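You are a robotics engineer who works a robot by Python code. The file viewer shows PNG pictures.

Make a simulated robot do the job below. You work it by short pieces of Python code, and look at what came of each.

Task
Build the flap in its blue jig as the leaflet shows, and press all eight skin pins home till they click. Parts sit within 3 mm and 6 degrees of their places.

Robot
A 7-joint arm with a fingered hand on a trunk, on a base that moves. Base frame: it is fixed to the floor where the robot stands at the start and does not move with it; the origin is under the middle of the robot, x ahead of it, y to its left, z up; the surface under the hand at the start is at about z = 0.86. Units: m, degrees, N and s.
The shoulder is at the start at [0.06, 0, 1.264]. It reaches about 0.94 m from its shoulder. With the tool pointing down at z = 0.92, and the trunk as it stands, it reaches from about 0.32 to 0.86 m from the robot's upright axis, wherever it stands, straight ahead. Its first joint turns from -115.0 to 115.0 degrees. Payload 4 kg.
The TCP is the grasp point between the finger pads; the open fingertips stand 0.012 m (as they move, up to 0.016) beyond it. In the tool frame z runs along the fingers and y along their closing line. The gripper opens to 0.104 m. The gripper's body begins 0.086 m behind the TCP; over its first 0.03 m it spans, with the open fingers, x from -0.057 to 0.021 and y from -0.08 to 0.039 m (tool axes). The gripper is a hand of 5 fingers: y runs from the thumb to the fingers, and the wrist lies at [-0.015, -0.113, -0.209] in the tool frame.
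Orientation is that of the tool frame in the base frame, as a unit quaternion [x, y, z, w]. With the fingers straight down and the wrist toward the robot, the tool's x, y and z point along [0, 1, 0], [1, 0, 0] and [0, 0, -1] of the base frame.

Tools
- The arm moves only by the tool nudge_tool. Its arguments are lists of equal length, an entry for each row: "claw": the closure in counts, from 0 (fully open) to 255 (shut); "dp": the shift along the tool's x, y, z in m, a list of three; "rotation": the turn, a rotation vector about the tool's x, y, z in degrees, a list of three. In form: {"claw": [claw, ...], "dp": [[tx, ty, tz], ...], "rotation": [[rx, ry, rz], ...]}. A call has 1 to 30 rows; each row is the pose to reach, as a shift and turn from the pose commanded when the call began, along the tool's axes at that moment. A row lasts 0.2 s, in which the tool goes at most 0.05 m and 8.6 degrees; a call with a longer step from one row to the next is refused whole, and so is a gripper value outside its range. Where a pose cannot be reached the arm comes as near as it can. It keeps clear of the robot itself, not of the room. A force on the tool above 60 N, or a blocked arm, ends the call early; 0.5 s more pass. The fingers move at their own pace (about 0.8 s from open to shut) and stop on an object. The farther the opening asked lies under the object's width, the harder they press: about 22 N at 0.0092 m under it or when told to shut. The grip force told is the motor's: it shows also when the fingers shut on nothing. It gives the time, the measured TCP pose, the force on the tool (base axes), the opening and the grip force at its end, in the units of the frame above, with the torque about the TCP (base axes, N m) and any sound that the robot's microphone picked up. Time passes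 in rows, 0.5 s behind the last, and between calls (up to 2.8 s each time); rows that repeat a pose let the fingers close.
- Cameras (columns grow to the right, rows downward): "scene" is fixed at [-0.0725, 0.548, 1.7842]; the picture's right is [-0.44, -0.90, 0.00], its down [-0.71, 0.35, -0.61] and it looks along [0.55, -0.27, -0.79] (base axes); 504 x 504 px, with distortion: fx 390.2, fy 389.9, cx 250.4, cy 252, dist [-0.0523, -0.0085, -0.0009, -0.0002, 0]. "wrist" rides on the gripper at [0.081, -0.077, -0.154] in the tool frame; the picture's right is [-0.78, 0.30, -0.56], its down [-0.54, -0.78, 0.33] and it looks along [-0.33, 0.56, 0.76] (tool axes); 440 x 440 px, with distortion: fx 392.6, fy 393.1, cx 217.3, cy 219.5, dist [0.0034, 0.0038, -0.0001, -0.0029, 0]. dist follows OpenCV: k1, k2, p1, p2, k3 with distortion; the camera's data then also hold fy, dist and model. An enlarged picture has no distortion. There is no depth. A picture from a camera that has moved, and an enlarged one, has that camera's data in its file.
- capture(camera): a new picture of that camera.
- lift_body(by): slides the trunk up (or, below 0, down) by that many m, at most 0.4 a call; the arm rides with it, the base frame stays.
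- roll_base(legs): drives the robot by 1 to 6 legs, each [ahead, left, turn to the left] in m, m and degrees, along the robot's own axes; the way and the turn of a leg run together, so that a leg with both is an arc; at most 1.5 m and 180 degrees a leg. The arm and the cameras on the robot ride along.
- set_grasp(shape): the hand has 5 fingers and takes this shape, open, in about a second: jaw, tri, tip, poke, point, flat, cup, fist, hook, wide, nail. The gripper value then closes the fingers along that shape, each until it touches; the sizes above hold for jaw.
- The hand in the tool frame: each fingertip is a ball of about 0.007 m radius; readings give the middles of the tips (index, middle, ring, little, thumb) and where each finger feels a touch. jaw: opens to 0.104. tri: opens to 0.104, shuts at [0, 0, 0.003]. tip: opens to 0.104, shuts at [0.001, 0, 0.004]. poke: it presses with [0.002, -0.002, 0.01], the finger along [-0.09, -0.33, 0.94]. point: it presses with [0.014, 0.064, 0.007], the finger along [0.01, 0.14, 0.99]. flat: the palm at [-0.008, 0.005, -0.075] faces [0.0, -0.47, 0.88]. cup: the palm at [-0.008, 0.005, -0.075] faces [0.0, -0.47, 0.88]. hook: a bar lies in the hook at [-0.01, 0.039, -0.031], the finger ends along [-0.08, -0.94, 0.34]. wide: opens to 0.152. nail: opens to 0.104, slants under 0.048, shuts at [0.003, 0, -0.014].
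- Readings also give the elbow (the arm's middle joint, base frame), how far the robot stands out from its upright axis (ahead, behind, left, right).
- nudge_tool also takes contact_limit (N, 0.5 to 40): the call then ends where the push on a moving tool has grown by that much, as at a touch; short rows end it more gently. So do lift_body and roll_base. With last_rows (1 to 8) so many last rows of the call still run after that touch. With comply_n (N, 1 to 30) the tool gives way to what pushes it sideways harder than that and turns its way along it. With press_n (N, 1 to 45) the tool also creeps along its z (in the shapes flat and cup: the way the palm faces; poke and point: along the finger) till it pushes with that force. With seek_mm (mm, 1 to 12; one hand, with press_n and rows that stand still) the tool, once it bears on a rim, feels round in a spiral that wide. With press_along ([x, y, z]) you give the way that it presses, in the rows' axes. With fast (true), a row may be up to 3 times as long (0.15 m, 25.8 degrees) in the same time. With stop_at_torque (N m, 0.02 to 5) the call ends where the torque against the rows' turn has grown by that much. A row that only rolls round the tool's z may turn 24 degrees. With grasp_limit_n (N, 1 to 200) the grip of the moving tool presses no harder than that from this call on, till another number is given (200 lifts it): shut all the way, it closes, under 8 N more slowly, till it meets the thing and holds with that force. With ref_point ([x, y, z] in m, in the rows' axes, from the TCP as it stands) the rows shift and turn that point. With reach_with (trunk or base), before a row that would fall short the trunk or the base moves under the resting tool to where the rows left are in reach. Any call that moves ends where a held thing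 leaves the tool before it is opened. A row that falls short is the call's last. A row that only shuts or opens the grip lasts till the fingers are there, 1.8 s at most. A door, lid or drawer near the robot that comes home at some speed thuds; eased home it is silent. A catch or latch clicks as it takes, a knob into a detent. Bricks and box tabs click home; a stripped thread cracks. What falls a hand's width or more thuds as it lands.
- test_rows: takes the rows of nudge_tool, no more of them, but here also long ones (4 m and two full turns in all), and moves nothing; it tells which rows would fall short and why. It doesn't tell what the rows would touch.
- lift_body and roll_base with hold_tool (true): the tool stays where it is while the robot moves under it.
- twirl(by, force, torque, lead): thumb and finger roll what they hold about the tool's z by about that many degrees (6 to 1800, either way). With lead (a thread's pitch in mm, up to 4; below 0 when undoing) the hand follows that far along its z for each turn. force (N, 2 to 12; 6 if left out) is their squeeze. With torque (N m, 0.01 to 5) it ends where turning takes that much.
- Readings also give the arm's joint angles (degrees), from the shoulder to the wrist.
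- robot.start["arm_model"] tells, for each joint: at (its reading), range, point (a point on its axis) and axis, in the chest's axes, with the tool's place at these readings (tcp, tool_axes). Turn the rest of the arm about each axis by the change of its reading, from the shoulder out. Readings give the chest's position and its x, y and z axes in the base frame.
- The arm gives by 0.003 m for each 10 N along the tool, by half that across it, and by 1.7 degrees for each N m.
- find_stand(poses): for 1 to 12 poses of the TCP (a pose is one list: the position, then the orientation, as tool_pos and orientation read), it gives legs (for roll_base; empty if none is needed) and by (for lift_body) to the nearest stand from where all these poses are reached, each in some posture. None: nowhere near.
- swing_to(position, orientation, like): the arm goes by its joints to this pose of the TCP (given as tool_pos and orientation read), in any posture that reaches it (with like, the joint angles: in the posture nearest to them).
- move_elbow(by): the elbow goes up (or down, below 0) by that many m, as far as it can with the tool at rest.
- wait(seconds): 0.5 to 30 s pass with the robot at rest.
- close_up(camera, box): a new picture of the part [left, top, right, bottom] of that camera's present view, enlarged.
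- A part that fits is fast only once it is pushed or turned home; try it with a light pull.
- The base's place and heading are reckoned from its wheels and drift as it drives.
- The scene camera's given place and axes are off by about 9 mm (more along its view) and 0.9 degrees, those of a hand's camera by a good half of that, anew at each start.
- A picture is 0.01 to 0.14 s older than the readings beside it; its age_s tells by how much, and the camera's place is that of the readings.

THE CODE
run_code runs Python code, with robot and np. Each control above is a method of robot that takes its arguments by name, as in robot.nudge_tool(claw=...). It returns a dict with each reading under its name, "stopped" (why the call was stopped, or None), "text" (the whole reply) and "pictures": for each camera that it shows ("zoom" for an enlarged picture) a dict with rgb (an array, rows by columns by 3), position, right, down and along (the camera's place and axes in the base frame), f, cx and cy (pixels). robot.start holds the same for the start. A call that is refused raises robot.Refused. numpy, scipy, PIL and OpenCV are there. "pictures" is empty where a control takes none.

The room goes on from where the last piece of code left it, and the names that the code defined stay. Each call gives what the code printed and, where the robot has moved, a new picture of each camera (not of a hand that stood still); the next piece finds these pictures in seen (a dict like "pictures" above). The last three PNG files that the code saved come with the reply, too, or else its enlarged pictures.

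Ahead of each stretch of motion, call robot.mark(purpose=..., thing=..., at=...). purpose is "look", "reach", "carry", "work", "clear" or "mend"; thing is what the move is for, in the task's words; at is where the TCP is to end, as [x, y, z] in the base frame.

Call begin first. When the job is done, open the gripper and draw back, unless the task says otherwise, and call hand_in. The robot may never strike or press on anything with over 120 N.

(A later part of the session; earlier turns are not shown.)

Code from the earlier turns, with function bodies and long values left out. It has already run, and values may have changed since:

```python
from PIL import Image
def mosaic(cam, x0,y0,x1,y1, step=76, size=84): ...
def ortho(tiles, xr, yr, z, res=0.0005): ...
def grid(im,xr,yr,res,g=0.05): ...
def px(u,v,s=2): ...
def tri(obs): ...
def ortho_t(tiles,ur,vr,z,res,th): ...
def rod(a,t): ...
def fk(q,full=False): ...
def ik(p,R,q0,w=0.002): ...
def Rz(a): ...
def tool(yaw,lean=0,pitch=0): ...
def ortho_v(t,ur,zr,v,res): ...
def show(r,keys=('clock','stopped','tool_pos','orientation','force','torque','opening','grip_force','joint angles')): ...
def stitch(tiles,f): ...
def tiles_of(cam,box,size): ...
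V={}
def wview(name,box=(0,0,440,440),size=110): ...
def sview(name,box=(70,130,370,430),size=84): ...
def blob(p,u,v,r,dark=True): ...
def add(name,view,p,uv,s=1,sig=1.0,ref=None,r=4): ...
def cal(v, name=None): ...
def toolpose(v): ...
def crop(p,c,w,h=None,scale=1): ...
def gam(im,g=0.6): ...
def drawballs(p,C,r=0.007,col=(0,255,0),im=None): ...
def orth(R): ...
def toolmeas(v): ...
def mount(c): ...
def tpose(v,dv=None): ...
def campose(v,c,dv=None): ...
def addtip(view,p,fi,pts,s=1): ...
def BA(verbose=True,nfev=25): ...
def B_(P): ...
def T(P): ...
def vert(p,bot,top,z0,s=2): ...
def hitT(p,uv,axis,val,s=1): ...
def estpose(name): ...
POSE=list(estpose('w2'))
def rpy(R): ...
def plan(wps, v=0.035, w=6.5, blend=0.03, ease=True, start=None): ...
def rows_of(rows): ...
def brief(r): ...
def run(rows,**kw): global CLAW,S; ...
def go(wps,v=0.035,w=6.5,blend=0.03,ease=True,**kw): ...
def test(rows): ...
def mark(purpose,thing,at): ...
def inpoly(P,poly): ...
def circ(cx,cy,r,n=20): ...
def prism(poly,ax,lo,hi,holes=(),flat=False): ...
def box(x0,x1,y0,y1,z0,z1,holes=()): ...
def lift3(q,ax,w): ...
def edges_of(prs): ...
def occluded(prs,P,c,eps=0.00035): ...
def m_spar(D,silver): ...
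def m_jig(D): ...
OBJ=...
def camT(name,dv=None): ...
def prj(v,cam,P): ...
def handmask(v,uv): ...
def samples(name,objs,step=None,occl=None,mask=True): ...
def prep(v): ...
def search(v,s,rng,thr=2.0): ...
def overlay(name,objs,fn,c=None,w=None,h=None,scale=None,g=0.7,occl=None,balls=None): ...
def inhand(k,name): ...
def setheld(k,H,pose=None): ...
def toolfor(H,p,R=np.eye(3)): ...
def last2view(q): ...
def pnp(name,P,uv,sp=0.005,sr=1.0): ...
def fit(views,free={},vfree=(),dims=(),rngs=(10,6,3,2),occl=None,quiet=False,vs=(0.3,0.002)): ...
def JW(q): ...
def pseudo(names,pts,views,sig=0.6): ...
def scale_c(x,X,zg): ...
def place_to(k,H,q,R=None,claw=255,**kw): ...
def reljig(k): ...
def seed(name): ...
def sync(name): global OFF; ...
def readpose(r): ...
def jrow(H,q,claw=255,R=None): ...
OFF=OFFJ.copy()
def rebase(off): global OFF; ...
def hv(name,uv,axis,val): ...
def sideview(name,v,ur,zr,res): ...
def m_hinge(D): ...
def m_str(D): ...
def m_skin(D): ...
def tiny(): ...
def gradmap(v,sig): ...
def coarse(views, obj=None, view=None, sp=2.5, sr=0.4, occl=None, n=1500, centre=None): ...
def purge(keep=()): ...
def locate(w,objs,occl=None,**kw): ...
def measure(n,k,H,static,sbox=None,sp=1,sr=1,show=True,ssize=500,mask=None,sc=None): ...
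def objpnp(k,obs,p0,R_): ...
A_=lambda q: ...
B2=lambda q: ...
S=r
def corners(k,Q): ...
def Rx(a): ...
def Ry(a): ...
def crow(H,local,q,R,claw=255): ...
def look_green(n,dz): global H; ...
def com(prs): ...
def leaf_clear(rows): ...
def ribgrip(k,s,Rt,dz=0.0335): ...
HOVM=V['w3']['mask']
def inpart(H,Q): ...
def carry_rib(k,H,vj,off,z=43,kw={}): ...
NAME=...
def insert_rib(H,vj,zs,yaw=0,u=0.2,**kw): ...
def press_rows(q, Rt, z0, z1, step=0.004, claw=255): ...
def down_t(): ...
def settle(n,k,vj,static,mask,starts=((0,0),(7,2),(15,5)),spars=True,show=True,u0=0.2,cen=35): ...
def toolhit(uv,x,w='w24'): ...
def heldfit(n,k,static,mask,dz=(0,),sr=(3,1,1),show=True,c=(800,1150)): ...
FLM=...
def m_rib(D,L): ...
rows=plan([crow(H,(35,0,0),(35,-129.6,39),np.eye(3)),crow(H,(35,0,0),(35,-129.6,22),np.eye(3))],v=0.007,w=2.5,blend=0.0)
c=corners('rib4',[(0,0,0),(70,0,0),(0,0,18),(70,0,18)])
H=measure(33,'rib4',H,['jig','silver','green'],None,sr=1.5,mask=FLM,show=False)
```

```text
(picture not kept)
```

```python
p0,Rr=POSE[0].copy(),POSE[1].copy(); mark('clear',NAME['rib4'],p0+[0,0,0.025])
r=run([(p0+[0,0,0.001],Rr,208),(p0+[0,0,0.002],Rr,208),(p0+[0,0,0.004],Rr,208),(p0+[0,0.001,0.012],Rr,205),(p0+[0,0.002,0.022],Rr,200)])
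settle(34,'rib4',-129.5,['jig','silver','green'],HOVM)
```

```text
t 87.6 | stopped: None | read-est mm [ 0.5 -0.9  2.8] deg [ 0.22 -0.92  0.29] | at [0.5997 0.1732 0.9535] | F [ 0.  -0.4  0.3] M [ 0.   -0.01 -0.01] | open 0.0224 grip 0.0
    fingertips: [[0.0089, 0.0175, 0.0041], [-0.009, 0.0182, 0.0041], [-0.0249, -0.006, -0.056], [-0.0369, -0.0076, -0.0628], [0.0005, -0.0192, 0.0028]] | joint angles: [-72.0, 74.5, -68.6, 78.8, 31.1, 79.5, 100.1] | joints allow a turn about the tool's z of: [80.0, -320.0]
w34/jig 389/508 0.47  w34/silver 141/172 0.31  w34/green 299/307 0.17
w34 corr [-4.5 -0.5 -2. ] [-0.09  0.13 -0.09] sd [0.06 0.1  0.1 ]
 score 0.85 tool vs plan mm [-1.56 -0.81  0.44] deg [ 0.12 -0.83  0.11]
  start 0 0.73 [array([   0.19, -128.91,   -0.26])]
  start 7 0.68 [array([  -0.13, -128.76,    0.17])]
  start 15 0.46 [array([  -0.43, -126.31,    8.07])]
rib4 rel jig [   0.42 -128.83   -0.2 ] [ 0.44 -0.55  0.03]
green rel jig [69.94  0.6  -1.11] [-0.19 -0.    0.1 ]
silver rel jig [-0.97  0.55 -0.81] [-0.01  1.15  0.04]
at 88 s; pictures: scene, wrist, a.png
```

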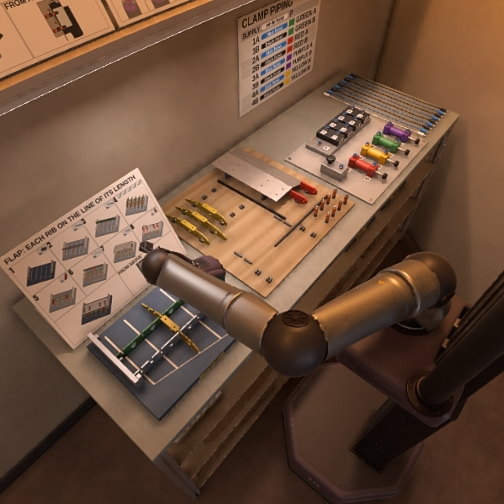

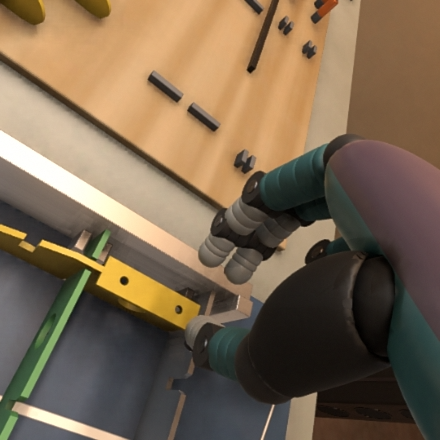

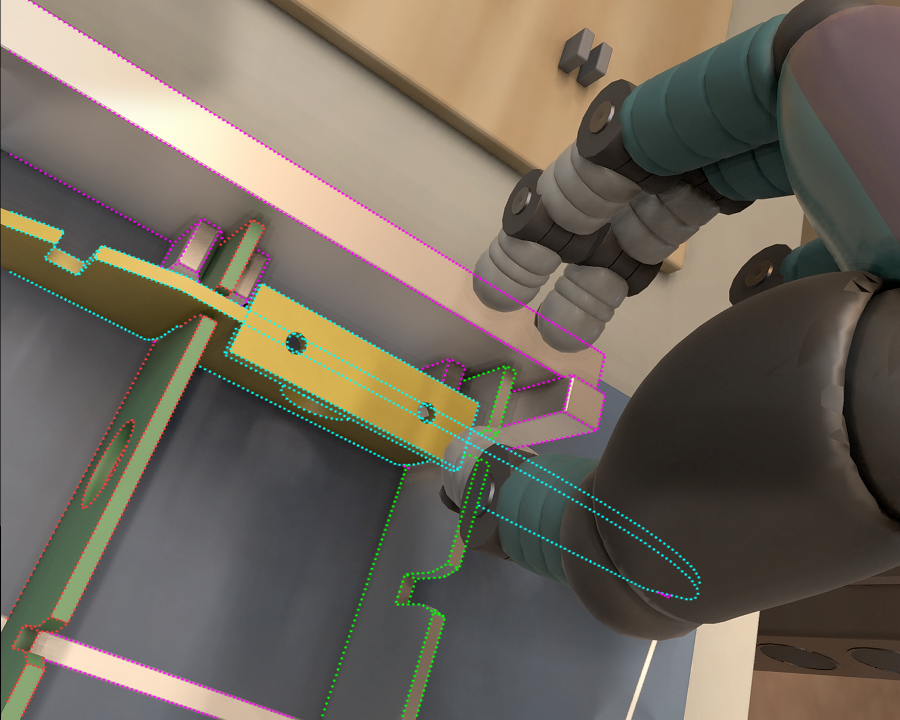

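```python
Rg=Rx(-1)@tool(-90)
g=ribgrip('rib2',27,Rg,0.0345); print('rib2 -90',leaf_clear([(g+[0,0,dz],Rg,0) for dz in(0,0.02,0.05)]))
g1=ribgrip('rib1',35,Rg,0.0345); print('rib1 -90',leaf_clear([(g1+[0,0,dz],Rg,0) for dz in(0,0.02,0.05)]))
base=np.array([0.0991,-0.0233,1.173]); Rb=Rz(-0.6)
def ikT(p,R,q0): return ik(Rb.T@(np.array(p)-base),Rb.T@R,np.array(q0,float))
q90=[0,70,0,50,-120,-70,70]
for k,s,l in [('rib1',35,0),('rib1',33,7),('rib3',35,7),('rib3',33,9),('rib2',27,7)]:
    R=Ry(-l)@tool(90); g_=ribgrip(k,s,R,0.0345); print(k,s,l,ikT(g_,R,q90),leaf_clear([(g_,R,0)]))
for l in (10,20,30):
    R=Ry(-l)@tool(90); print('h2',l,ikT((0.645,-0.377,0.895),R,q90))
print('J1',ikT((0.611,0.433,0.93),Ry(-8)@tool(90),q90))
Image.fromarray(gam(crop(V['w16'],(900,330),700,660,1)['rgb'],0.6)).save('a.png')
```

```text
rib2 -90 0.012
rib1 -90 -0.036
rib1 35 0 (array([   3.14  ,   86.7119,  -10.9827,   16.857 , -131.8082,  -83.6139,   76.5036]), np.float64(0.0008758055061415264), np.float64(0.00031995880827679507)) 0.016
rib1 33 7 (array([   2.115 ,   77.1061,   -9.1025,   36.5706, -130.3589,  -71.4711,   64.2968]), np.float64(0.000138138619489791), np.float64(5.1333506663353455e-05)) 0.016
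rib3 35 7 (array([  10.7727,   82.5516,  -10.3669,   25.4037, -131.3566,  -80.2539,   62.3957]), np.float64(0.00039257693742753507), np.float64(0.0001478608326455767)) 0.112
rib3 33 9 (array([  10.6033,   79.6557,   -9.7303,   31.4476, -130.817 ,  -76.7718,   58.6102]), np.float64(0.00022345543246001323), np.float64(8.549029245474766e-05)) 0.112
rib2 27 7 (array([   6.226 ,   77.2741,   -9.4469,   36.2646, -130.7757,  -74.1105,   61.2345]), np.float64(0.00014301689427878271), np.float64(5.559975907060261e-05)) 0.064
h2 10 (array([  40.1198,   77.7064,  -13.4093,   37.6786, -135.9622,  -90.6758,   30.6365]), np.float64(0.00016776174073551616), np.float64(8.650893336605989e-05))
h2 20 (array([  41.9698,   73.1793,  -11.6165,   48.3652, -131.2407,  -83.5283,   18.6519]), np.float64(0.0003826268434191396), np.float64(6.737633046513059e-05))
h2 30 (array([  42.4114,   71.0965,  -14.174 ,   56.0721, -121.5132,  -80.5886,    5.2303]), np.float64(0.0038399406471488705), np.float64(0.00047987990442095805))
J1 (array([ -36.5516,   56.5373,    3.5134,   74.1112, -131.0405,  -29.0243,   85.0573]), np.float64(0.005651842129207892), np.float64(0.0008202026938665889))
at 88 s; pictures: a.png
```

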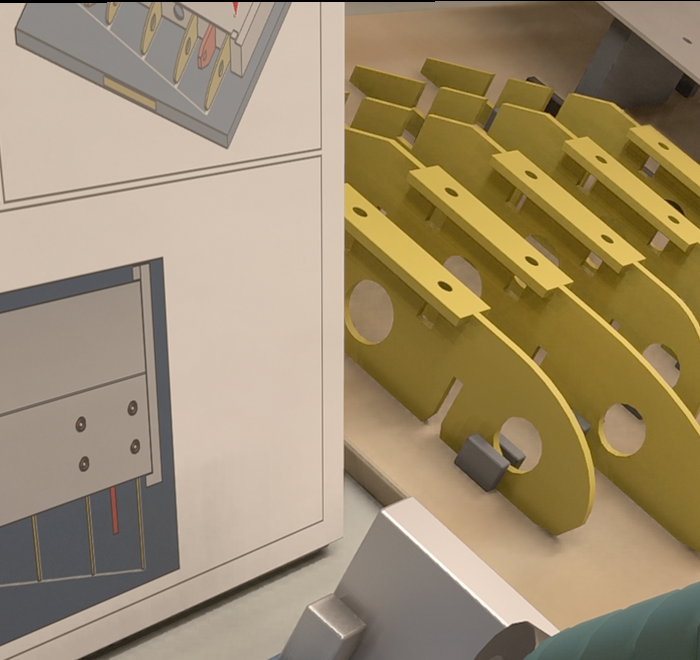

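```python
Rg=Ry(-7)@Rx(2)@tool(88)
g=ribgrip('rib2',27,Rg,0.0348)
mark('reach',NAME['rib2'],g)
rebase(np.array([0,0,-0.003])); p0=POSE[0].copy()
rows=plan([(p0+[0.0,-0.03,0.025],tool(-65),195),((0.63,0.03,0.985),tool(0),195),((0.74,-0.03,0.975),Ry(-7)@tool(65),195),(g+[-0.012,0,0.045],Rg,195),(g+[0,0,0.018],Rg,195,0.02)],v=0.04,w=7.9,blend=0.04)
print(len(rows),leaf_clear(rows)); t=robot.test_rows(**rows_of(rows[:30]))['text']; print(t)
if t.startswith('every') and len(rows)<=30:
    r=run(rows)
    wview('w35'); V['w35']['mask']=HOVM
    locate('w35',['rib2','rib1','rib3'],sp=3.5)
    overlay('w35',['rib2','rib1','rib3'],'a.png',scale=0.4)
```

```text
26 0.066
would fall short: row 24, 25, 26 (row 24: joint 4 at its end (1 is at the shoulder); short by 0.01 m and 155.0 degrees; another posture of the arm reaches the last pose; with reach_with the robot looks for a place from which the rows are in reach)
fingertips at the last pose, as now bent (base frame): [[0.736, 0.346, 0.919], [0.752, 0.353, 0.922], [0.771, 0.331, 0.982], [0.782, 0.335, 0.99], [0.759, 0.316, 0.92]]
at 88 s; pictures: scene, wrist
```

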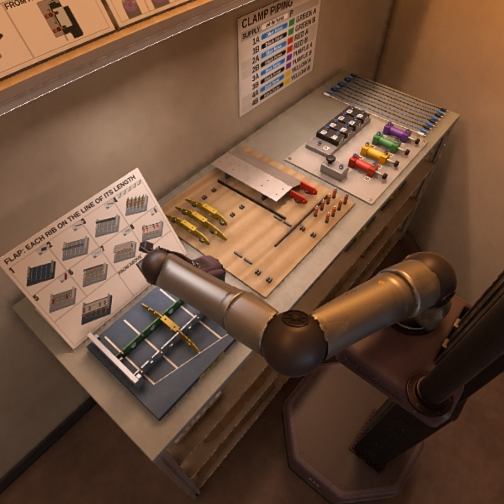

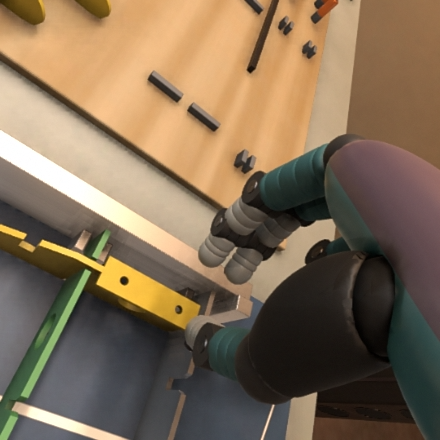

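```python
def rows_of(rows):
    p0,R_=POSE; rv=[]; prev=np.zeros(3)
    for r in rows:
        a=rpy(R_.T@r[1]); n=np.linalg.norm(a)
        if n>90:
            b=a-360*a/n
            if np.linalg.norm(b-prev)<np.linalg.norm(a-prev): a=b
        rv.append(a.tolist()); prev=a
    return dict(claw=[int(r[2]) for r in rows],dp=[(R_.T@(r[0]-p0)).tolist() for r in rows],rotation=rv)
print(np.round(rows_of(rows)['rotation'][-6:],1))
t=robot.test_rows(**rows_of(rows[:30]))['text']; print(t)
if t.startswith('every') and len(rows)<=30:
    r=run(rows)
    wview('w35'); V['w35']['mask']=HOVM
    locate('w35',['rib2','rib1','rib3'],sp=3.5)
    overlay('w35',['rib2','rib1','rib3'],'a.png',scale=0.4)
```

```text
[[ -13.1    4.8 -159.5]
 [ -13.8    5.  -167.3]
 [ -14.6    5.3 -175.1]
 [ -15.1    5.5 -180.2]
 [ -15.1    5.5 -180.2]
 [ -15.1    5.5 -180.2]]
every row is in reach
fingertips at the last pose, as now bent (base frame): [[0.736, 0.346, 0.919], [0.752, 0.353, 0.922], [0.771, 0.331, 0.982], [0.782, 0.335, 0.99], [0.759, 0.316, 0.92]]
t 94.0 | stopped: None | read-est mm [-0.7  1.4 -2.5] deg [ 0.18 -0.02  0.03] | at [ 0.8214 -0.0233  0.9227] | F [0.6 0.1 0.4] M [-0.02 -0.05 -0.02] | open 0.0253 grip 0.0
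    fingertips: [[0.0091, 0.0187, 0.0041], [-0.0091, 0.0187, 0.0033], [-0.0249, -0.006, -0.056], [-0.0373, -0.0077, -0.0616], [-0.0006, -0.019, 0.0033]] | joint angles: [28.8, 88.0, 72.8, 39.6, -35.4, 70.5, -92.2] | joints allow a turn about the tool's z of: [210.0, -20.0]
w35/rib2 351/415 0.37  w35/rib1 179/288 0.53  w35/rib3 238/393 0.71
w35 corr [-0.2  1.5 -2.5] [0.15 0.39 0.05] sd [0.08 0.06 0.11]
 score 0.74 tool vs plan mm [-1.21  3.57 -2.14] deg [0.34 0.37 0.06]
at 94 s; pictures: scene, wrist, a.png
```

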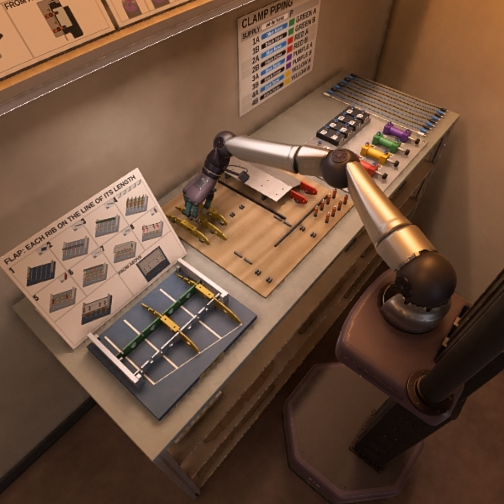

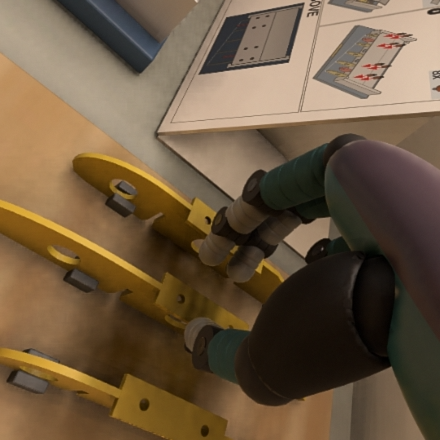

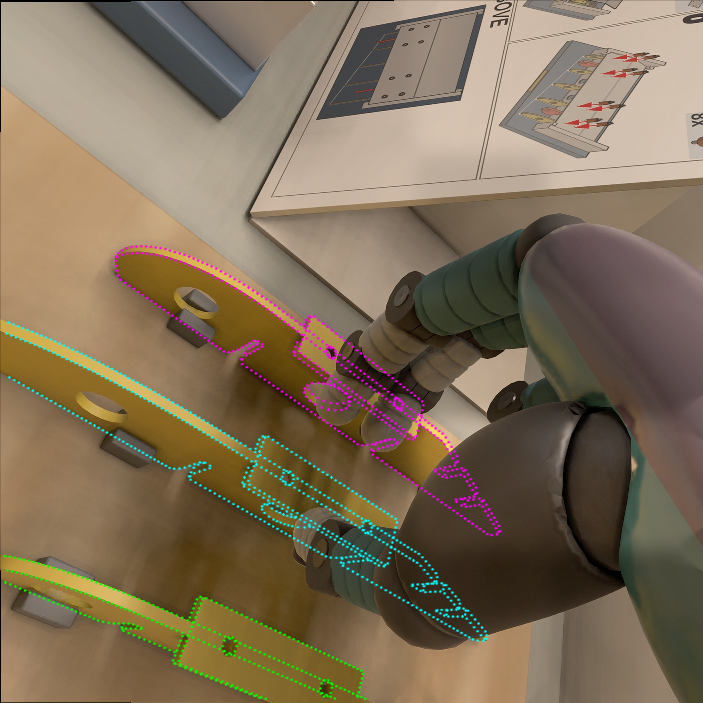

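```python
def grab_rib(n,k,g,Rg,static,zt=34.6):
    r=go([(g,Rg,195)],v=0.012)
    w='w%d'%n; wview(w); V[w]['mask']=HOVM; locate(w,[k]+static,sp=1)
    fit({w:[k]},free={k:(0.7,0.4)},rngs=(4,3,2),quiet=True); H=inhand(k,w); sync(w)
    t=np.array(inpart(H,S['fingertips'])); print('tips',t[[0,1,4]])
    dz=zt-((t[0,2]+t[1,2])/2+t[4,2])/2; dy=-((t[0,1]+t[1,1])/2+t[4,1])/2; print('trim',dy,dz)
    if abs(dz)>3.5 or abs(dy)>3.5: return None
    a=POSE[0]+OBJ[k]['R']@np.array([0,dy,dz])/1000
    rows=[(a,POSE[1],195),(a,POSE[1],195)] if np.hypot(dy,dz)>0.6 else []
    r=run(rows+[(a,POSE[1],255)],grasp_limit_n=6)
    return heldfit(n+1,k,static,FLM,dz=(0,) if S['fingertips'][4][1]<-0.012 else (0,5,10))
sync('w35'); OFFRp=OFF.copy()
H=grab_rib(36,'rib2',g,Rg,['rib1','rib3'])
```

```text
t 95.3 | stopped: None | read-est mm [ 1.8 -1.1  0.1] deg [-0.24 -0.28  0.11] | at [ 0.8214 -0.0233  0.9047] | F [-0.1  0.4  1.2] M [-0.04  0.04 -0.03] | open 0.0253 grip 0.0
    fingertips: [[0.0091, 0.0187, 0.0041], [-0.0091, 0.0187, 0.0033], [-0.0249, -0.006, -0.056], [-0.0373, -0.0077, -0.0616], [-0.0006, -0.019, 0.0033]] | joint angles: [28.3, 89.4, 72.2, 38.2, -35.6, 70.0, -93.7] | joints allow a turn about the tool's z of: [210.0, -20.0]
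w36/rib2 417/504 0.47  w36/rib1 134/239 0.52  w36/rib3 266/471 0.45
w36 corr [-1.8  2.  -2.5] [0.22 0.32 0.02] sd [0.05 0.05 0.1 ]
 score 0.75 tool vs plan mm [ 0.51 -0.25 -0.02] deg [-0.02  0.05  0.05]
tips [[ 19.3  19.4  33.4]
 [ 37.2  18.7  36.5]
 [ 27.6 -18.7  33.9]]
trim -0.17499999999999893 0.17500000000000426
t 96.8 | stopped: None | read-est mm [-0.1 -0.   0. ] deg [-0.23 -0.33  0.06] | at [ 0.822  -0.0237  0.9049] | F [ 0.6 -0.1  0.7] M [0.04 0.01 0.02] | open 0.0135 grip 6.3
    fingertips: [[0.0095, 0.0132, 0.005], [-0.0089, 0.0139, 0.0038], [-0.0255, -0.0074, -0.0616], [-0.0368, -0.0073, -0.0671], [0.0006, -0.0133, 0.0028]] | touch: [[0.0091, 0.0081, 0.0039], [-0.0091, 0.0087, 0.0044], -, -, [-0.0001, -0.0079, 0.0023]] | joint angles: [28.2, 89.4, 72.2, 38.2, -35.6, 70.0, -93.7] | joints allow a turn about the tool's z of: [210.0, -20.0]
w37/rib1 190/244 0.78  w37/rib3 322/466 0.66
w37 corr [-1.5  2.1 -2.8] [ 0.41 -0.08  0.15] sd [0.08 0.08 0.17]
 score 0.74 tool vs plan mm [ 0.37  0.43 -0.33] deg [ 0.19 -0.4   0.14]
  start 0 0.68 [-0.1799 -0.6617  0.345 ] [-1.6 -0.1  0.2]
tips [array([19.7, 13.9, 32. ]), array([37.8, 13.8, 35.5]), array([ 45.4, -12.3, 100.8]), array([ 55.9, -13. , 107.6]), array([ 27.4, -13. ,  33.4])] touch [array([19.8,  8.8, 32.8]), array([37.9,  8.7, 34.6]), None, None, array([28.2, -7.6, 34.4])]
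at 97 s; pictures: scene, wrist, a.png
```

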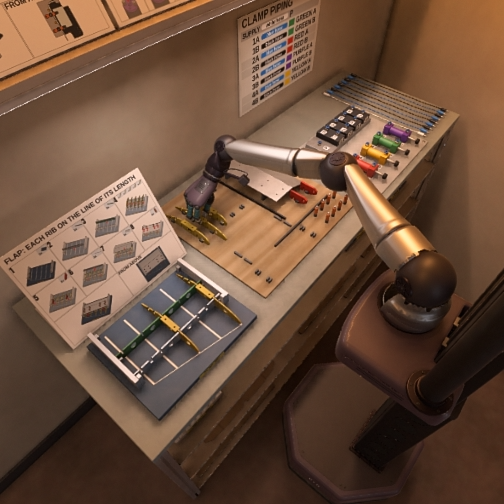

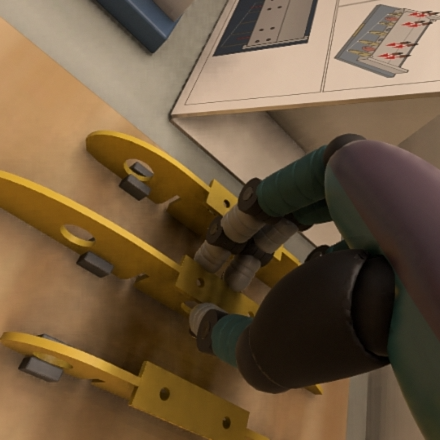

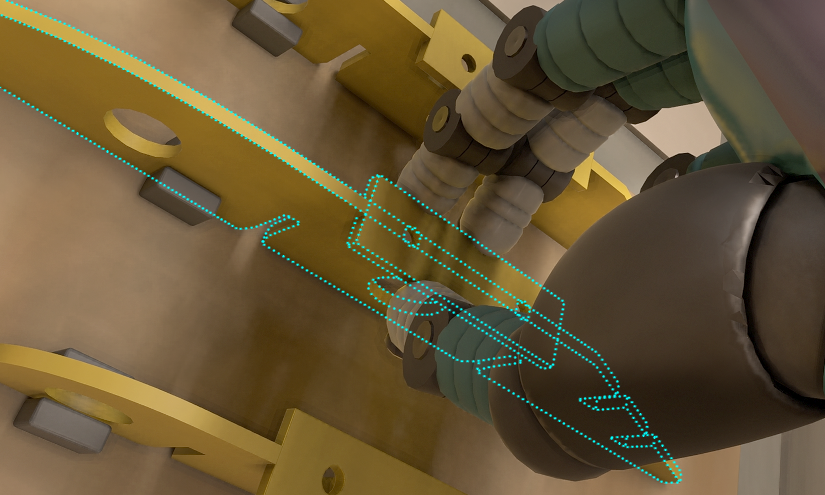

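```python
r=carry_rib('rib2',H,-64.5,np.array([-0.004,0.001,-0.002]),z=44)
ST=['jig','silver','green','rib5','rib4']
if r is not None:
    H=measure(38,'rib2',H,ST,(120,250,260,380),sr=(3,2,2),mask=FLM,sc=(0.035,0,0),ssize=640)
    print('tips',inpart(H,S['fingertips']))
```

```text
15 rows, leaflet 0.067
every row is in reach
t 101.0 | stopped: None | read-est mm [-0.6  1.  -2. ] deg [-0.21 -0.13 -0.09] | at [0.6061 0.2385 0.9614] | F [ 0.7 -0.4  0.4] M [ 0.02  0.   -0.02] | open 0.0155 grip 6.7
    fingertips: [[0.0088, 0.0134, 0.0032], [-0.0092, 0.0138, 0.0027], [-0.0246, -0.0041, -0.0657], [-0.0371, -0.0065, -0.0694], [-0.0001, -0.0142, 0.0031]] | touch: [[0.0078, 0.0083, 0.0036], [-0.0089, 0.0079, 0.0042], -, -, [0.0001, -0.0086, 0.0031]] | joint angles: [26.0, 66.3, 65.7, 98.8, -41.1, 26.7, -48.5] | joints allow a turn about the tool's z of: [260.0, -150.0]
w38/jig 659/800 0.70  w38/silver 484/577 0.48  w38/green 177/293 1.09  w38/rib5 74/336 1.09  w38/rib4 123/165 0.93
w38 corr [-2.4  0.9 -1.5] [0.35 0.47 0.08] sd [0.06 0.04 0.13]
 score 0.78 tool vs plan mm [ 1.06  0.76 -2.  ] deg [ 0.18  0.33 -0.03]
 held score 0.81
w38/rib2 364/437 0.43  w38/jig 671/800 0.69  w38/silver 484/577 0.45  w38/green 168/293 1.01  w38/rib5 75/336 1.14  w38/rib4 121/165 0.92  s38/rib2 441/558 0.19
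rib2 p [577.06 239.08 924.29] rot [1.06 3.97 0.44] sd [0.09 0.05 0.11] [0.09 0.07 0.04]
w38 corr [-2.5  0.9 -1.5] [0.34 0.45 0.07] sd [0.06 0.04 0.12]
rib2 rel jig [ -0.57 -63.89  43.95] [1.01 3.72 0.44]
in hand [ 0.0338 -0.0037  0.0313] [  5.9046  10.6718 -87.3888]
tips [array([20. , 14.6, 33.1]), array([37.6, 14.1, 37. ]), array([ 39.4,  -7.8, 105.9]), array([ 50.9, -10.9, 111.7]), array([ 27.7, -13.4,  33.3])]
at 101 s; pictures: scene, wrist, a.png
```

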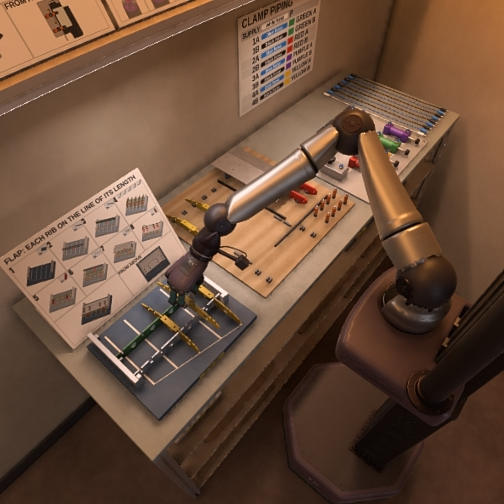

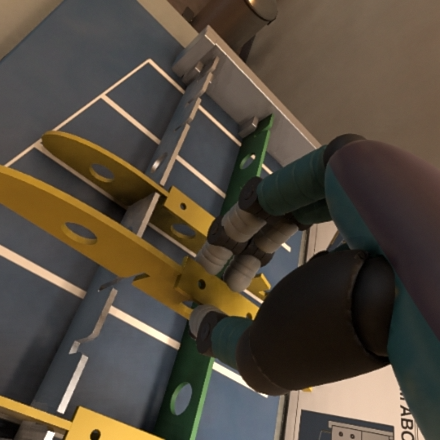

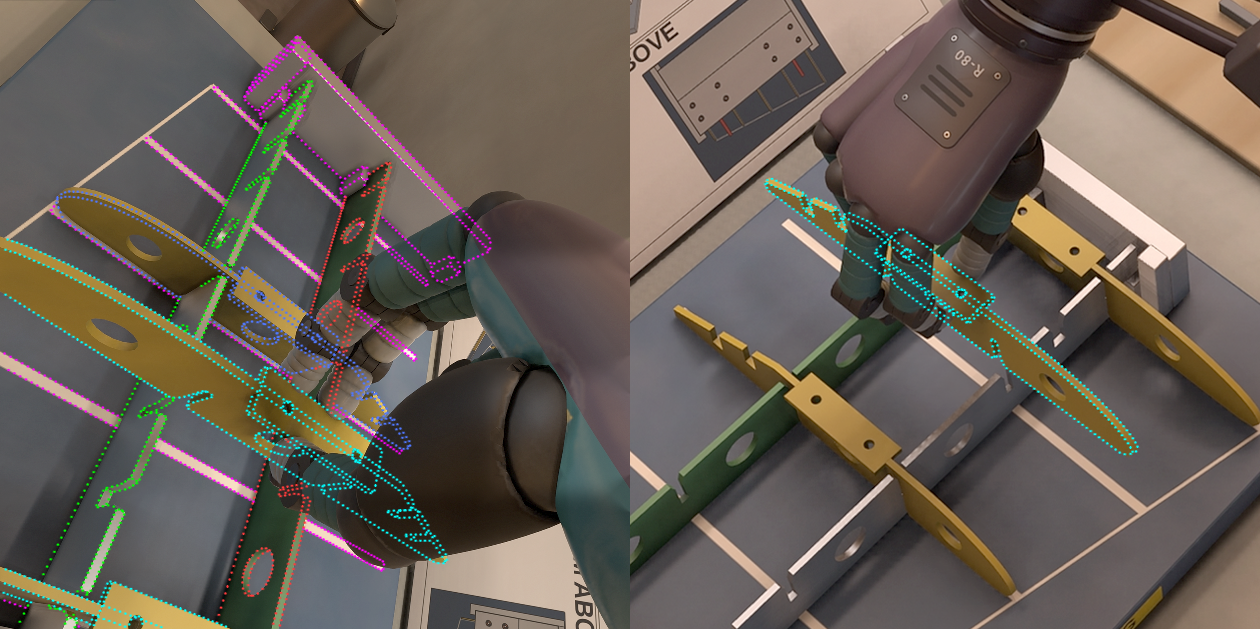

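```python
fit({'w38':['rib2']+ST,'s38':['rib2','rib5','rib4','silver','green']},free={'rib2':(1,1),'rib5':(1,(3,0.5,0.5)),'rib4':(1,(3,0.5,0.5)),'green':(0.5,(0.1,2,0.1)),'silver':(0.5,(0.1,2,0.1))},vfree=['w38'],rngs=(10,6,4,3,2),occl=['jig'],quiet=True)
for k in ['rib2']+ST[1:]: reljig(k)
sync('w38'); H=inhand('rib2','w38'); OFFJp=OFF.copy()
rows=plan([crow(H,(35,0,0),(35,-64.4,38),np.eye(3)),crow(H,(35,0,0),(35,-64.4,22),np.eye(3))],v=0.007,w=2.5,blend=0.0); r=run(rows)
H=measure(39,'rib2',H,ST,(130,260,240,360),sr=1.5,mask=FLM,show=False)
c=corners('rib2',[(0,0,0),(70,0,0),(0,0,18),(70,0,18)]); print(c,'tips',inpart(H,S['fingertips']))
```

```text
rib2 rel jig [ -0.61 -63.82  44.19] [0.97 3.73 0.44]
silver rel jig [ 0.06  0.72 -0.53] [-0.04 -0.4   0.01]
green rel jig [70.42  0.65 -0.46] [-0.12 -0.7  -0.03]
rib5 rel jig [0.   1.92 0.09] [ 2.71 -0.04  0.05]
rib4 rel jig [   0.15 -128.66    0.27] [ 0.5  -0.03 -0.14]
t 102.6 | stopped: None | read-est mm [-0.6 -0.9  2.3] deg [-0.19 -0.13  0.12] | at [0.6053 0.2393 0.9393] | F [0.3 0.5 0.4] M [-0.   -0.03  0.  ] | open 0.015 grip 5.8
    fingertips: [[0.0088, 0.0134, 0.0032], [-0.0092, 0.0138, 0.0027], [-0.0246, -0.0041, -0.0657], [-0.0371, -0.0065, -0.0694], [-0.0001, -0.0142, 0.0031]] | touch: [[0.0077, 0.0083, 0.0025], [-0.009, 0.008, 0.004], -, -, [0.0001, -0.008, 0.0037]] | joint angles: [23.8, 64.1, 60.7, 101.7, -44.3, 19.3, -46.1] | joints allow a turn about the tool's z of: [360.0, -160.0]
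w39/jig 682/772 0.67  w39/silver 618/647 0.21  w39/green 285/291 0.36  w39/rib5 209/321 0.93  w39/rib4 173/201 0.42
w39 corr [-2.2  0.8 -1.3] [ 0.2   0.21 -0.16] sd [0.04 0.03 0.08]
 score 0.89 tool vs plan mm [-0.29 -0.56  2.05] deg [-0.03  0.02 -0.1 ]
 held score 0.82
w39/rib2 349/427 0.36  w39/jig 684/772 0.66  w39/silver 619/644 0.21  w39/green 282/288 0.36  w39/rib5 209/321 0.94  w39/rib4 172/200 0.42  s39/rib2 432/560 0.16
rib2 p [577.23 238.07 904.41] rot [ 0.    0.25 -0.11] sd [0.09 0.05 0.09] [0.09 0.08 0.03]
w39 corr [-2.2  0.8 -1.3] [ 0.2   0.21 -0.16] sd [0.04 0.03 0.07]
rib2 rel jig [ -0.32 -64.92  24.08] [-0.05  0.   -0.11]
in hand [ 0.0339 -0.0038  0.0312] [  6.029   10.7625 -87.3111]
[array([ -0.32, -64.92,  24.08]), array([ 69.68, -65.05,  24.07]), array([ -0.32, -64.91,  42.08]), array([ 69.68, -65.04,  42.07])] tips [array([20. , 14.6, 33.1]), array([37.6, 14.2, 36.9]), array([ 39.3,  -7.7, 105.8]), array([ 50.7, -10.9, 111.7]), array([ 27.7, -13.3,  33.2])]
at 103 s; pictures: scene, wrist, a.png
```

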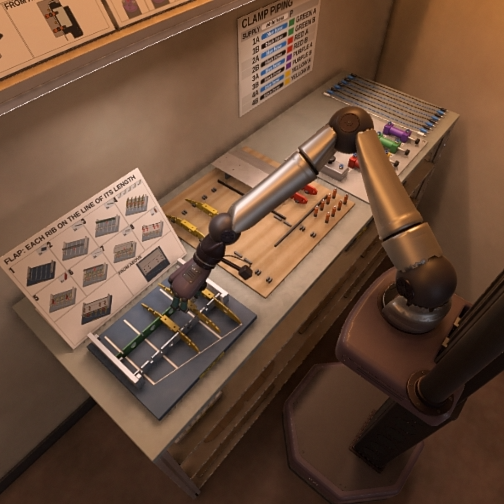

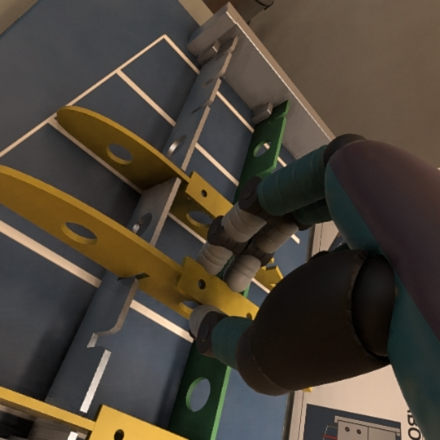

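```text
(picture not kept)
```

```python
r=insert_rib(H,-64.3,[21,18,15,11,7,3,0.5],u=0.2,contact_limit=3)
H=measure(40,'rib2',H,ST,(130,260,240,360),sr=1.5,mask=FLM,show=False)
c=corners('rib2',[(0,0,0),(70,0,0)]); print(c)
def to_rack(k,s,l,n,static,off):
    global g,Rg
    Rg=Ry(-l)@Rx(1)@tool(88); g=ribgrip(k,s,Rg,0.0345)
    p0,Rr=POSE[0].copy(),POSE[1].copy(); mark('clear','rib in the jig',p0+[0,0,0.04])
    run([(p0,Rr,200)])
    mark('reach',NAME[k],g); rebase(off); p0=POSE[0].copy()
    rows=plan([(p0+[0,0,0.025],Rr,197,0.018),(np.array([p0[0]+0.005,p0[1]-0.03,0.965]),Rg,195),((0.66,g[1]+0.01,0.965),Rg,195),(g+[-0.025,0,0.045],Rg,195),(g+[0,0,0.018],Rg,195,0.02)],v=0.042,blend=0.05)
    print(len(rows),leaf_clear(rows)); t=robot.test_rows(**rows_of(rows))['text']
    if not t.startswith('every'): print(t); return
    run(rows); w='w%d'%n; wview(w); V[w]['mask']=HOVM; locate(w,[k]+static,sp=3); sync(w)
    overlay(w,[k]+static,'a.png',scale=0.35)
if max(c[0][2],c[1][2])<6: to_rack('rib1',35,5,41,['rib3'],OFFRp)
```

```text
t 104.2 | stopped: stopped in row 5: the force on the tool changed by as much as was asked; the commanded pose now lies on the row's line, as far along as the tool got | read-est mm [0. 0. 0.] deg [0. 0. 0.] | at [0.6069 0.2388 0.932 ] | F [ 0.4 -0.8 -0.2] M [-0.   -0.01  0.01] | open 0.0147 grip 5.7
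    fingertips: [[0.0077, 0.0133, 0.0045], [-0.0092, 0.0129, 0.0023], [-0.0246, -0.0041, -0.0657], [-0.0371, -0.0065, -0.0694], [-0.0001, -0.0142, 0.0031]] | touch: [[0.0082, 0.0078, 0.002], [-0.0087, 0.0071, 0.0017], -, -, [-0.0005, -0.008, 0.0029]] | joint angles: [23.3, 65.1, 59.5, 101.4, -44.7, 18.4, -46.5] | joints allow a turn about the tool's z of: [360.0, -160.0] | stopped in row 5: the force on the tool changed by as much as was asked; the commanded pose now lies on the row's line, as far along as the tool got
w40/jig 465/711 0.92  w40/silver 538/677 0.85  w40/green 178/280 0.97  w40/rib5 224/301 0.69  w40/rib4 170/218 0.58
w40 corr [-4.8 -0.1 -1.7] [ 0.14 -0.29 -0.23] sd [0.05 0.04 0.08]
 score 0.84 tool vs plan mm [-2.5  -0.92 -0.81] deg [ 0.17 -0.27 -0.23]
 held score 0.78
w40/rib2 342/441 0.37  w40/jig 442/710 0.95  w40/silver 560/687 0.76  w40/green 160/281 0.51  w40/rib5 222/303 0.64  w40/rib4 166/218 0.47  s40/rib2 382/548 0.18
rib2 p [577.6  239.13 894.45] rot [ 0.46 -2.88 -3.19] sd [0.09 0.05 0.09] [0.09 0.08 0.04]
w40 corr [-4.8 -0.1 -1.6] [ 0.11 -0.38 -0.22] sd [0.04 0.04 0.07]
rib2 rel jig [  0.1  -63.88  14.11] [ 0.41 -3.13 -3.19]
in hand [ 0.0334 -0.0019  0.0309] [  4.4146   8.5709 -90.3654]
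[array([  0.1 , -63.88,  14.11]), array([ 69.88, -67.78,  17.92])]
at 104 s; pictures: scene, wrist, a.png
```

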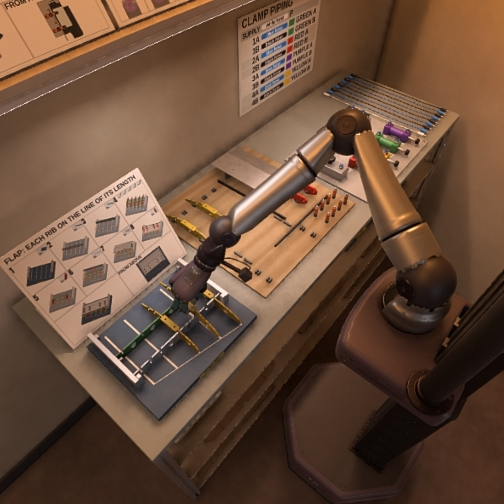

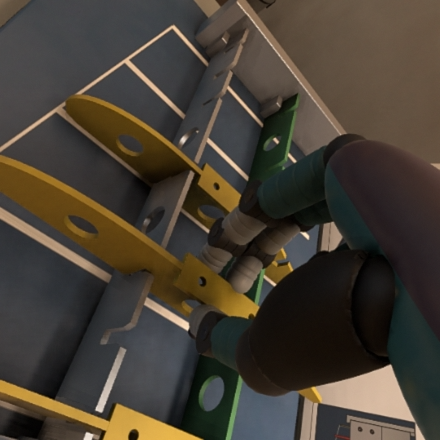

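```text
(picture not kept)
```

```python
print('tips',inpart(H,S['fingertips']))
mark('mend',NAME['rib2'],POSE[0]+[0,0.002,0])
rows=[crow(H,(0,0,0),(0.1,-64.0,15.5),Rz(-2.6)@Ry(-3.1)),crow(H,(0,0,0),(0.1,-64.2,16),Rz(-1.2)@Ry(-2.8)),crow(H,(0,0,0),(0.1,-64.3,16),Rz(0)@Ry(-2.4))]
r=run(rows)
H=measure(41,'rib2',H,ST,(130,260,240,360),sr=1.5,mask=FLM,show=False)
c=corners('rib2',[(0,0,0),(70,0,0),(0,0,18),(70,0,18)]); print(c,'tips',inpart(H,S['fingertips']))
```

```text
tips [array([21.5, 14.1, 30.5]), array([37.9, 13.7, 35.1]), array([ 43.6,  -6.4, 103.7]), array([ 55.5,  -8.8, 109.1]), array([ 29.3, -13.4,  31.8])]
t 105.5 | stopped: None | read-est mm [-0.6 -1.5  0.6] deg [-0.24  0.55  0.29] | at [0.6049 0.2393 0.9328] | F [ 0.  -1.3  0.3] M [-0.04 -0.01 -0.03] | open 0.0153 grip 6.3
    fingertips: [[0.0077, 0.0133, 0.0045], [-0.0092, 0.0129, 0.0023], [-0.0246, -0.0041, -0.0657], [-0.0371, -0.0065, -0.0694], [-0.0001, -0.0142, 0.0031]] | touch: [[0.0077, 0.0076, 0.0021], [-0.0086, 0.007, 0.0014], -, -, [0.0004, -0.0075, 0.0021]] | joint angles: [24.0, 67.5, 62.4, 99.3, -44.2, 23.5, -50.4] | joints allow a turn about the tool's z of: [100.0, -150.0]
w41/jig 667/778 0.75  w41/silver 623/669 0.20  w41/green 233/265 0.71  w41/rib5 203/288 0.80  w41/rib4 170/199 0.49
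w41 corr [-2.9  1.6 -2. ] [ 0.46  0.31 -0.13] sd [0.04 0.04 0.07]
 score 0.87 tool vs plan mm [ 1.01  1.07 -0.12] deg [0.21 0.87 0.16]
 held score 0.83
w41/rib2 377/453 0.36  w41/jig 671/778 0.75  w41/silver 624/663 0.20  w41/green 230/264 0.74  w41/rib5 204/288 0.78  w41/rib4 170/199 0.49  s41/rib2 413/545 0.24
rib2 p [577.87 239.54 897.21] rot [-0.11 -1.54 -0.46] sd [0.08 0.05 0.08] [0.09 0.06 0.03]
w41 corr [-2.9  1.6 -2. ] [ 0.46  0.31 -0.13] sd [0.03 0.03 0.07]
rib2 rel jig [  0.36 -63.46  16.87] [-0.16 -1.79 -0.45]
in hand [ 0.0335 -0.0021  0.0303] [  3.8784   8.7137 -90.934 ]
[array([  0.36, -63.46,  16.87]), array([ 70.32, -64.01,  19.05]), array([ -0.21, -63.4 ,  34.86]), array([ 69.76, -63.95,  37.04])] tips [array([21.6, 14.4, 29.9]), array([38.1, 14.1, 34.4]), array([ 44.3,  -6.3, 102.9]), array([ 56.2,  -8.7, 108.2]), array([ 29.8, -13. ,  31. ])]
at 106 s; pictures: scene, wrist, a.png
```

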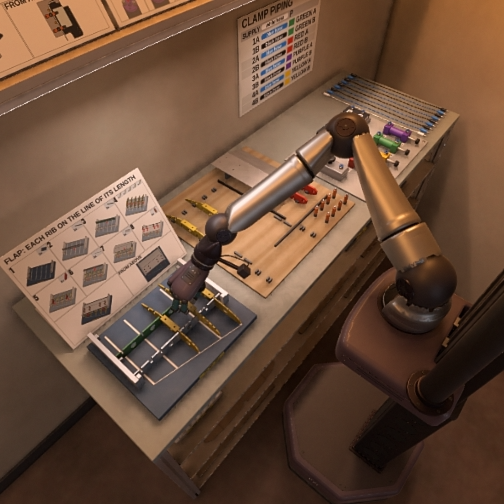

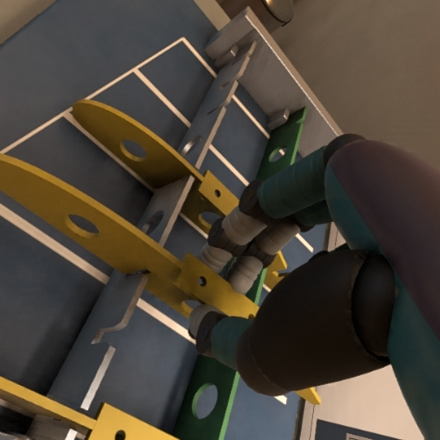

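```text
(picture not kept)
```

```python
mark('carry',NAME['rib2'],POSE[0]+[0,0,-0.012])
rows=[crow(H,(35,0,0),(35.1,-64.1,z),Ry(a)) for z,a in [(17,-1.4),(15.5,-1),(14,-0.7),(12,-0.4),(10,-0.2),(8,0)]]
r=run(rows)
H=measure(42,'rib2',H,ST,(130,260,240,360),sr=1.5,mask=FLM,show=False)
c=corners('rib2',[(0,0,0),(70,0,0),(0,0,18),(70,0,18)]); print(c,'tips',inpart(H,S['fingertips']))
```

```text
t 107.1 | stopped: None | read-est mm [-0.7 -0.   0.3] deg [-0.36 -0.77  0.3 ] | at [0.6067 0.2399 0.923 ] | F [ 0.5  0.1 -0.5] M [-0.   -0.03 -0.06] | open 0.0156 grip 6.0
    fingertips: [[0.0087, 0.0128, 0.0031], [-0.0092, 0.0129, 0.0023], [-0.0246, -0.0041, -0.0657], [-0.0371, -0.0065, -0.0694], [-0.0007, -0.0145, 0.0021]] | touch: [[0.0087, 0.0075, 0.002], [-0.009, 0.007, 0.002], -, -, [-0.0008, -0.0086, 0.0019]] | joint angles: [24.2, 69.8, 62.7, 97.9, -43.8, 25.1, -52.1] | joints allow a turn about the tool's z of: [90.0, -150.0]
w42/jig 608/786 0.60  w42/silver 618/676 0.22  w42/green 112/259 0.95  w42/rib5 204/274 0.73  w42/rib4 103/221 0.83
w42 corr [-2.7  0.8 -0.8] [ 0.18  0.3  -0.12] sd [0.04 0.05 0.09]
 score 0.81 tool vs plan mm [-0.71 -0.49  1.32] deg [-0.16 -0.46  0.1 ]
 held score 0.79
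w42/rib2 320/436 0.46  w42/jig 616/786 0.63  w42/silver 628/674 0.21  w42/green 111/256 1.00  w42/rib5 201/274 0.74  w42/rib4 85/223 0.93  s42/rib2 344/538 0.45
rib2 p [576.69 237.92 890.52] rot [0.03 0.66 0.79] sd [0.09 0.06 0.1 ] [0.1  0.12 0.06]
w42 corr [-2.7  0.8 -0.8] [ 0.19  0.31 -0.12] sd [0.04 0.05 0.09]
rib2 rel jig [ -0.8  -65.09  10.18] [-0.03  0.41  0.79]
in hand [ 0.0338 -0.0024  0.0292] [  4.7106   9.2484 -90.2425]
[array([ -0.8 , -65.09,  10.18]), array([ 69.19, -64.12,   9.68]), array([ -0.67, -65.08,  28.18]), array([ 69.32, -64.11,  27.68])] tips [array([20.6, 13.9, 30.3]), array([38.2, 14.1, 33.9]), array([ 43.1,  -6.3, 102.5]), array([ 54.9,  -8.8, 108. ]), array([ 30.1, -13.3,  31.4])]
at 107 s; pictures: scene, wrist, a.png
```

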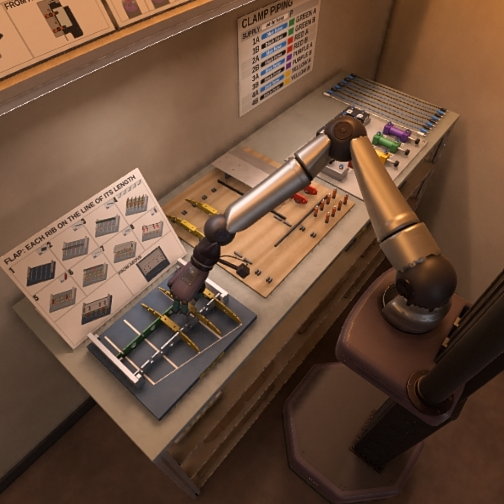

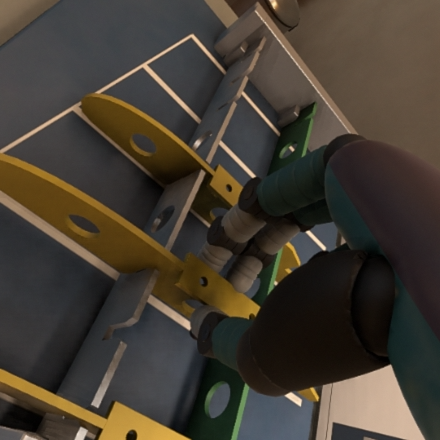

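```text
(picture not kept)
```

```python
r=run([(POSE[0]+[0,0,-d/1000],POSE[1],255) for d in (3,6)])
to_rack('rib1',35,5,43,['rib3'],OFFRp)
PL={'rib5':0.7,'rib4':-129.3,'rib2':-64.3}
def check_jig(name,new=(),objs=None,show=True):
    sview(name,(76,240,270,420)); V[name]['mask']=[]
    for k in new: OBJ[k]['p']=JW((0,PL[k],0)); OBJ[k]['R']=OBJ['jig']['R'].copy()
    ks=objs or ['silver','green']+list(PL)
    for k in new: coarse({name:[k]},obj=k,sp=(0.7,0.7,1),sr=(2,0.5,0.4),occl=ks+['jig'],n=600)
    fit({name:ks},free={k:((1,1,0.4),(2,2,0.5)) for k in ks},rngs=(6,4,3,2),occl=['jig'],quiet=True)
    for k in ks:
        s_=samples(name,[k],occl=ks+['jig'])[k]; off,wt=search(V[name],s_,2,1.2); print('%.2f'%((abs(off)<0.8)*(wt>0)).mean(),end=' '); reljig(k)
    if show: overlay(name,ks,'b.png',(0.61,0.3,0.89),900,800,1.0,occl=['jig'])
    purge()
check_jig('s43',['rib2'])
```

```text
t 108.0 | stopped: None | read-est mm [ 0.6 -0.3 -1. ] deg [-0.21 -0.31  0.2 ] | at [0.606  0.2393 0.9183] | F [ 0.2  1.5 -0.3] M [-0.02 -0.   -0.04] | open 0.0156 grip 5.7
    fingertips: [[0.0087, 0.0128, 0.0031], [-0.0092, 0.0129, 0.0023], [-0.0246, -0.0041, -0.0657], [-0.0371, -0.0065, -0.0694], [-0.0007, -0.0145, 0.0021]] | touch: [[0.0084, 0.0078, 0.0013], [-0.0091, 0.0082, 0.0032], -, -, [-0.0011, -0.0077, 0.0019]] | joint angles: [23.9, 70.4, 62.1, 97.7, -44.1, 24.6, -52.4] | joints allow a turn about the tool's z of: [100.0, -150.0]
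t 109.3 | stopped: None | read-est mm [ 0.6 -0.3 -1. ] deg [-0.21 -0.31  0.2 ] | at [0.606  0.2393 0.9183] | F [-0.2  0.1  0. ] M [-0.02  0.01  0.01] | open 0.0223 grip 0.0
    mean force: [0.04, -0.07, -0.32] | fingertips: [[0.0098, 0.018, 0.0039], [-0.0096, 0.0179, 0.0036], [-0.0247, -0.0085, -0.0579], [-0.0363, -0.0084, -0.0638], [-0.0005, -0.0193, 0.0026]] | joint angles: [23.9, 70.5, 62.1, 97.7, -44.1, 24.6, -52.4] | joints allow a turn about the tool's z of: [100.0, -150.0]
14 0.017
t 112.6 | stopped: None | read-est mm [ 0.5  0.1 -0.6] deg [-0.11 -0.06  0.07] | at [0.8294 0.0249 0.9225] | F [-0.1 -1.2 -0.4] M [-0.04 -0.03 -0.02] | open 0.0239 grip 0.1
    fingertips: [[0.0085, 0.0185, 0.0042], [-0.0078, 0.0191, 0.0037], [-0.0254, -0.0069, -0.0556], [-0.0356, -0.0088, -0.0629], [0.0004, -0.0205, 0.0037]] | joint angles: [22.3, 88.0, 71.7, 35.6, -35.6, 71.0, -88.3] | joints allow a turn about the tool's z of: [200.0, -10.0]
w43/rib1 344/446 0.50
w43 corr [-1.5  2.4 -2.2] [0.08 0.11 0.05] sd [0.14 0.25 0.39]
 score 0.75 tool vs plan mm [-1.21  1.66 -0.02] deg [-0.03  0.09  0.05]
0.94 silver rel jig [ 0.16  0.26 -0.5 ] [-0.06 -0.6  -0.  ]
0.97 green rel jig [70.62  0.68 -0.45] [ 0.   -2.72 -0.01]
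0.83 rib5 rel jig [0.05 1.52 0.1 ] [2.87 0.02 0.29]
0.83 rib4 rel jig [  -0.09 -128.94    0.26] [ 1.09 -0.05 -0.  ]
0.83 rib2 rel jig [ -0.   -64.88   0.16] [0.28 0.04 0.86]
at 113 s; pictures: scene, wrist, a.png, b.png
```

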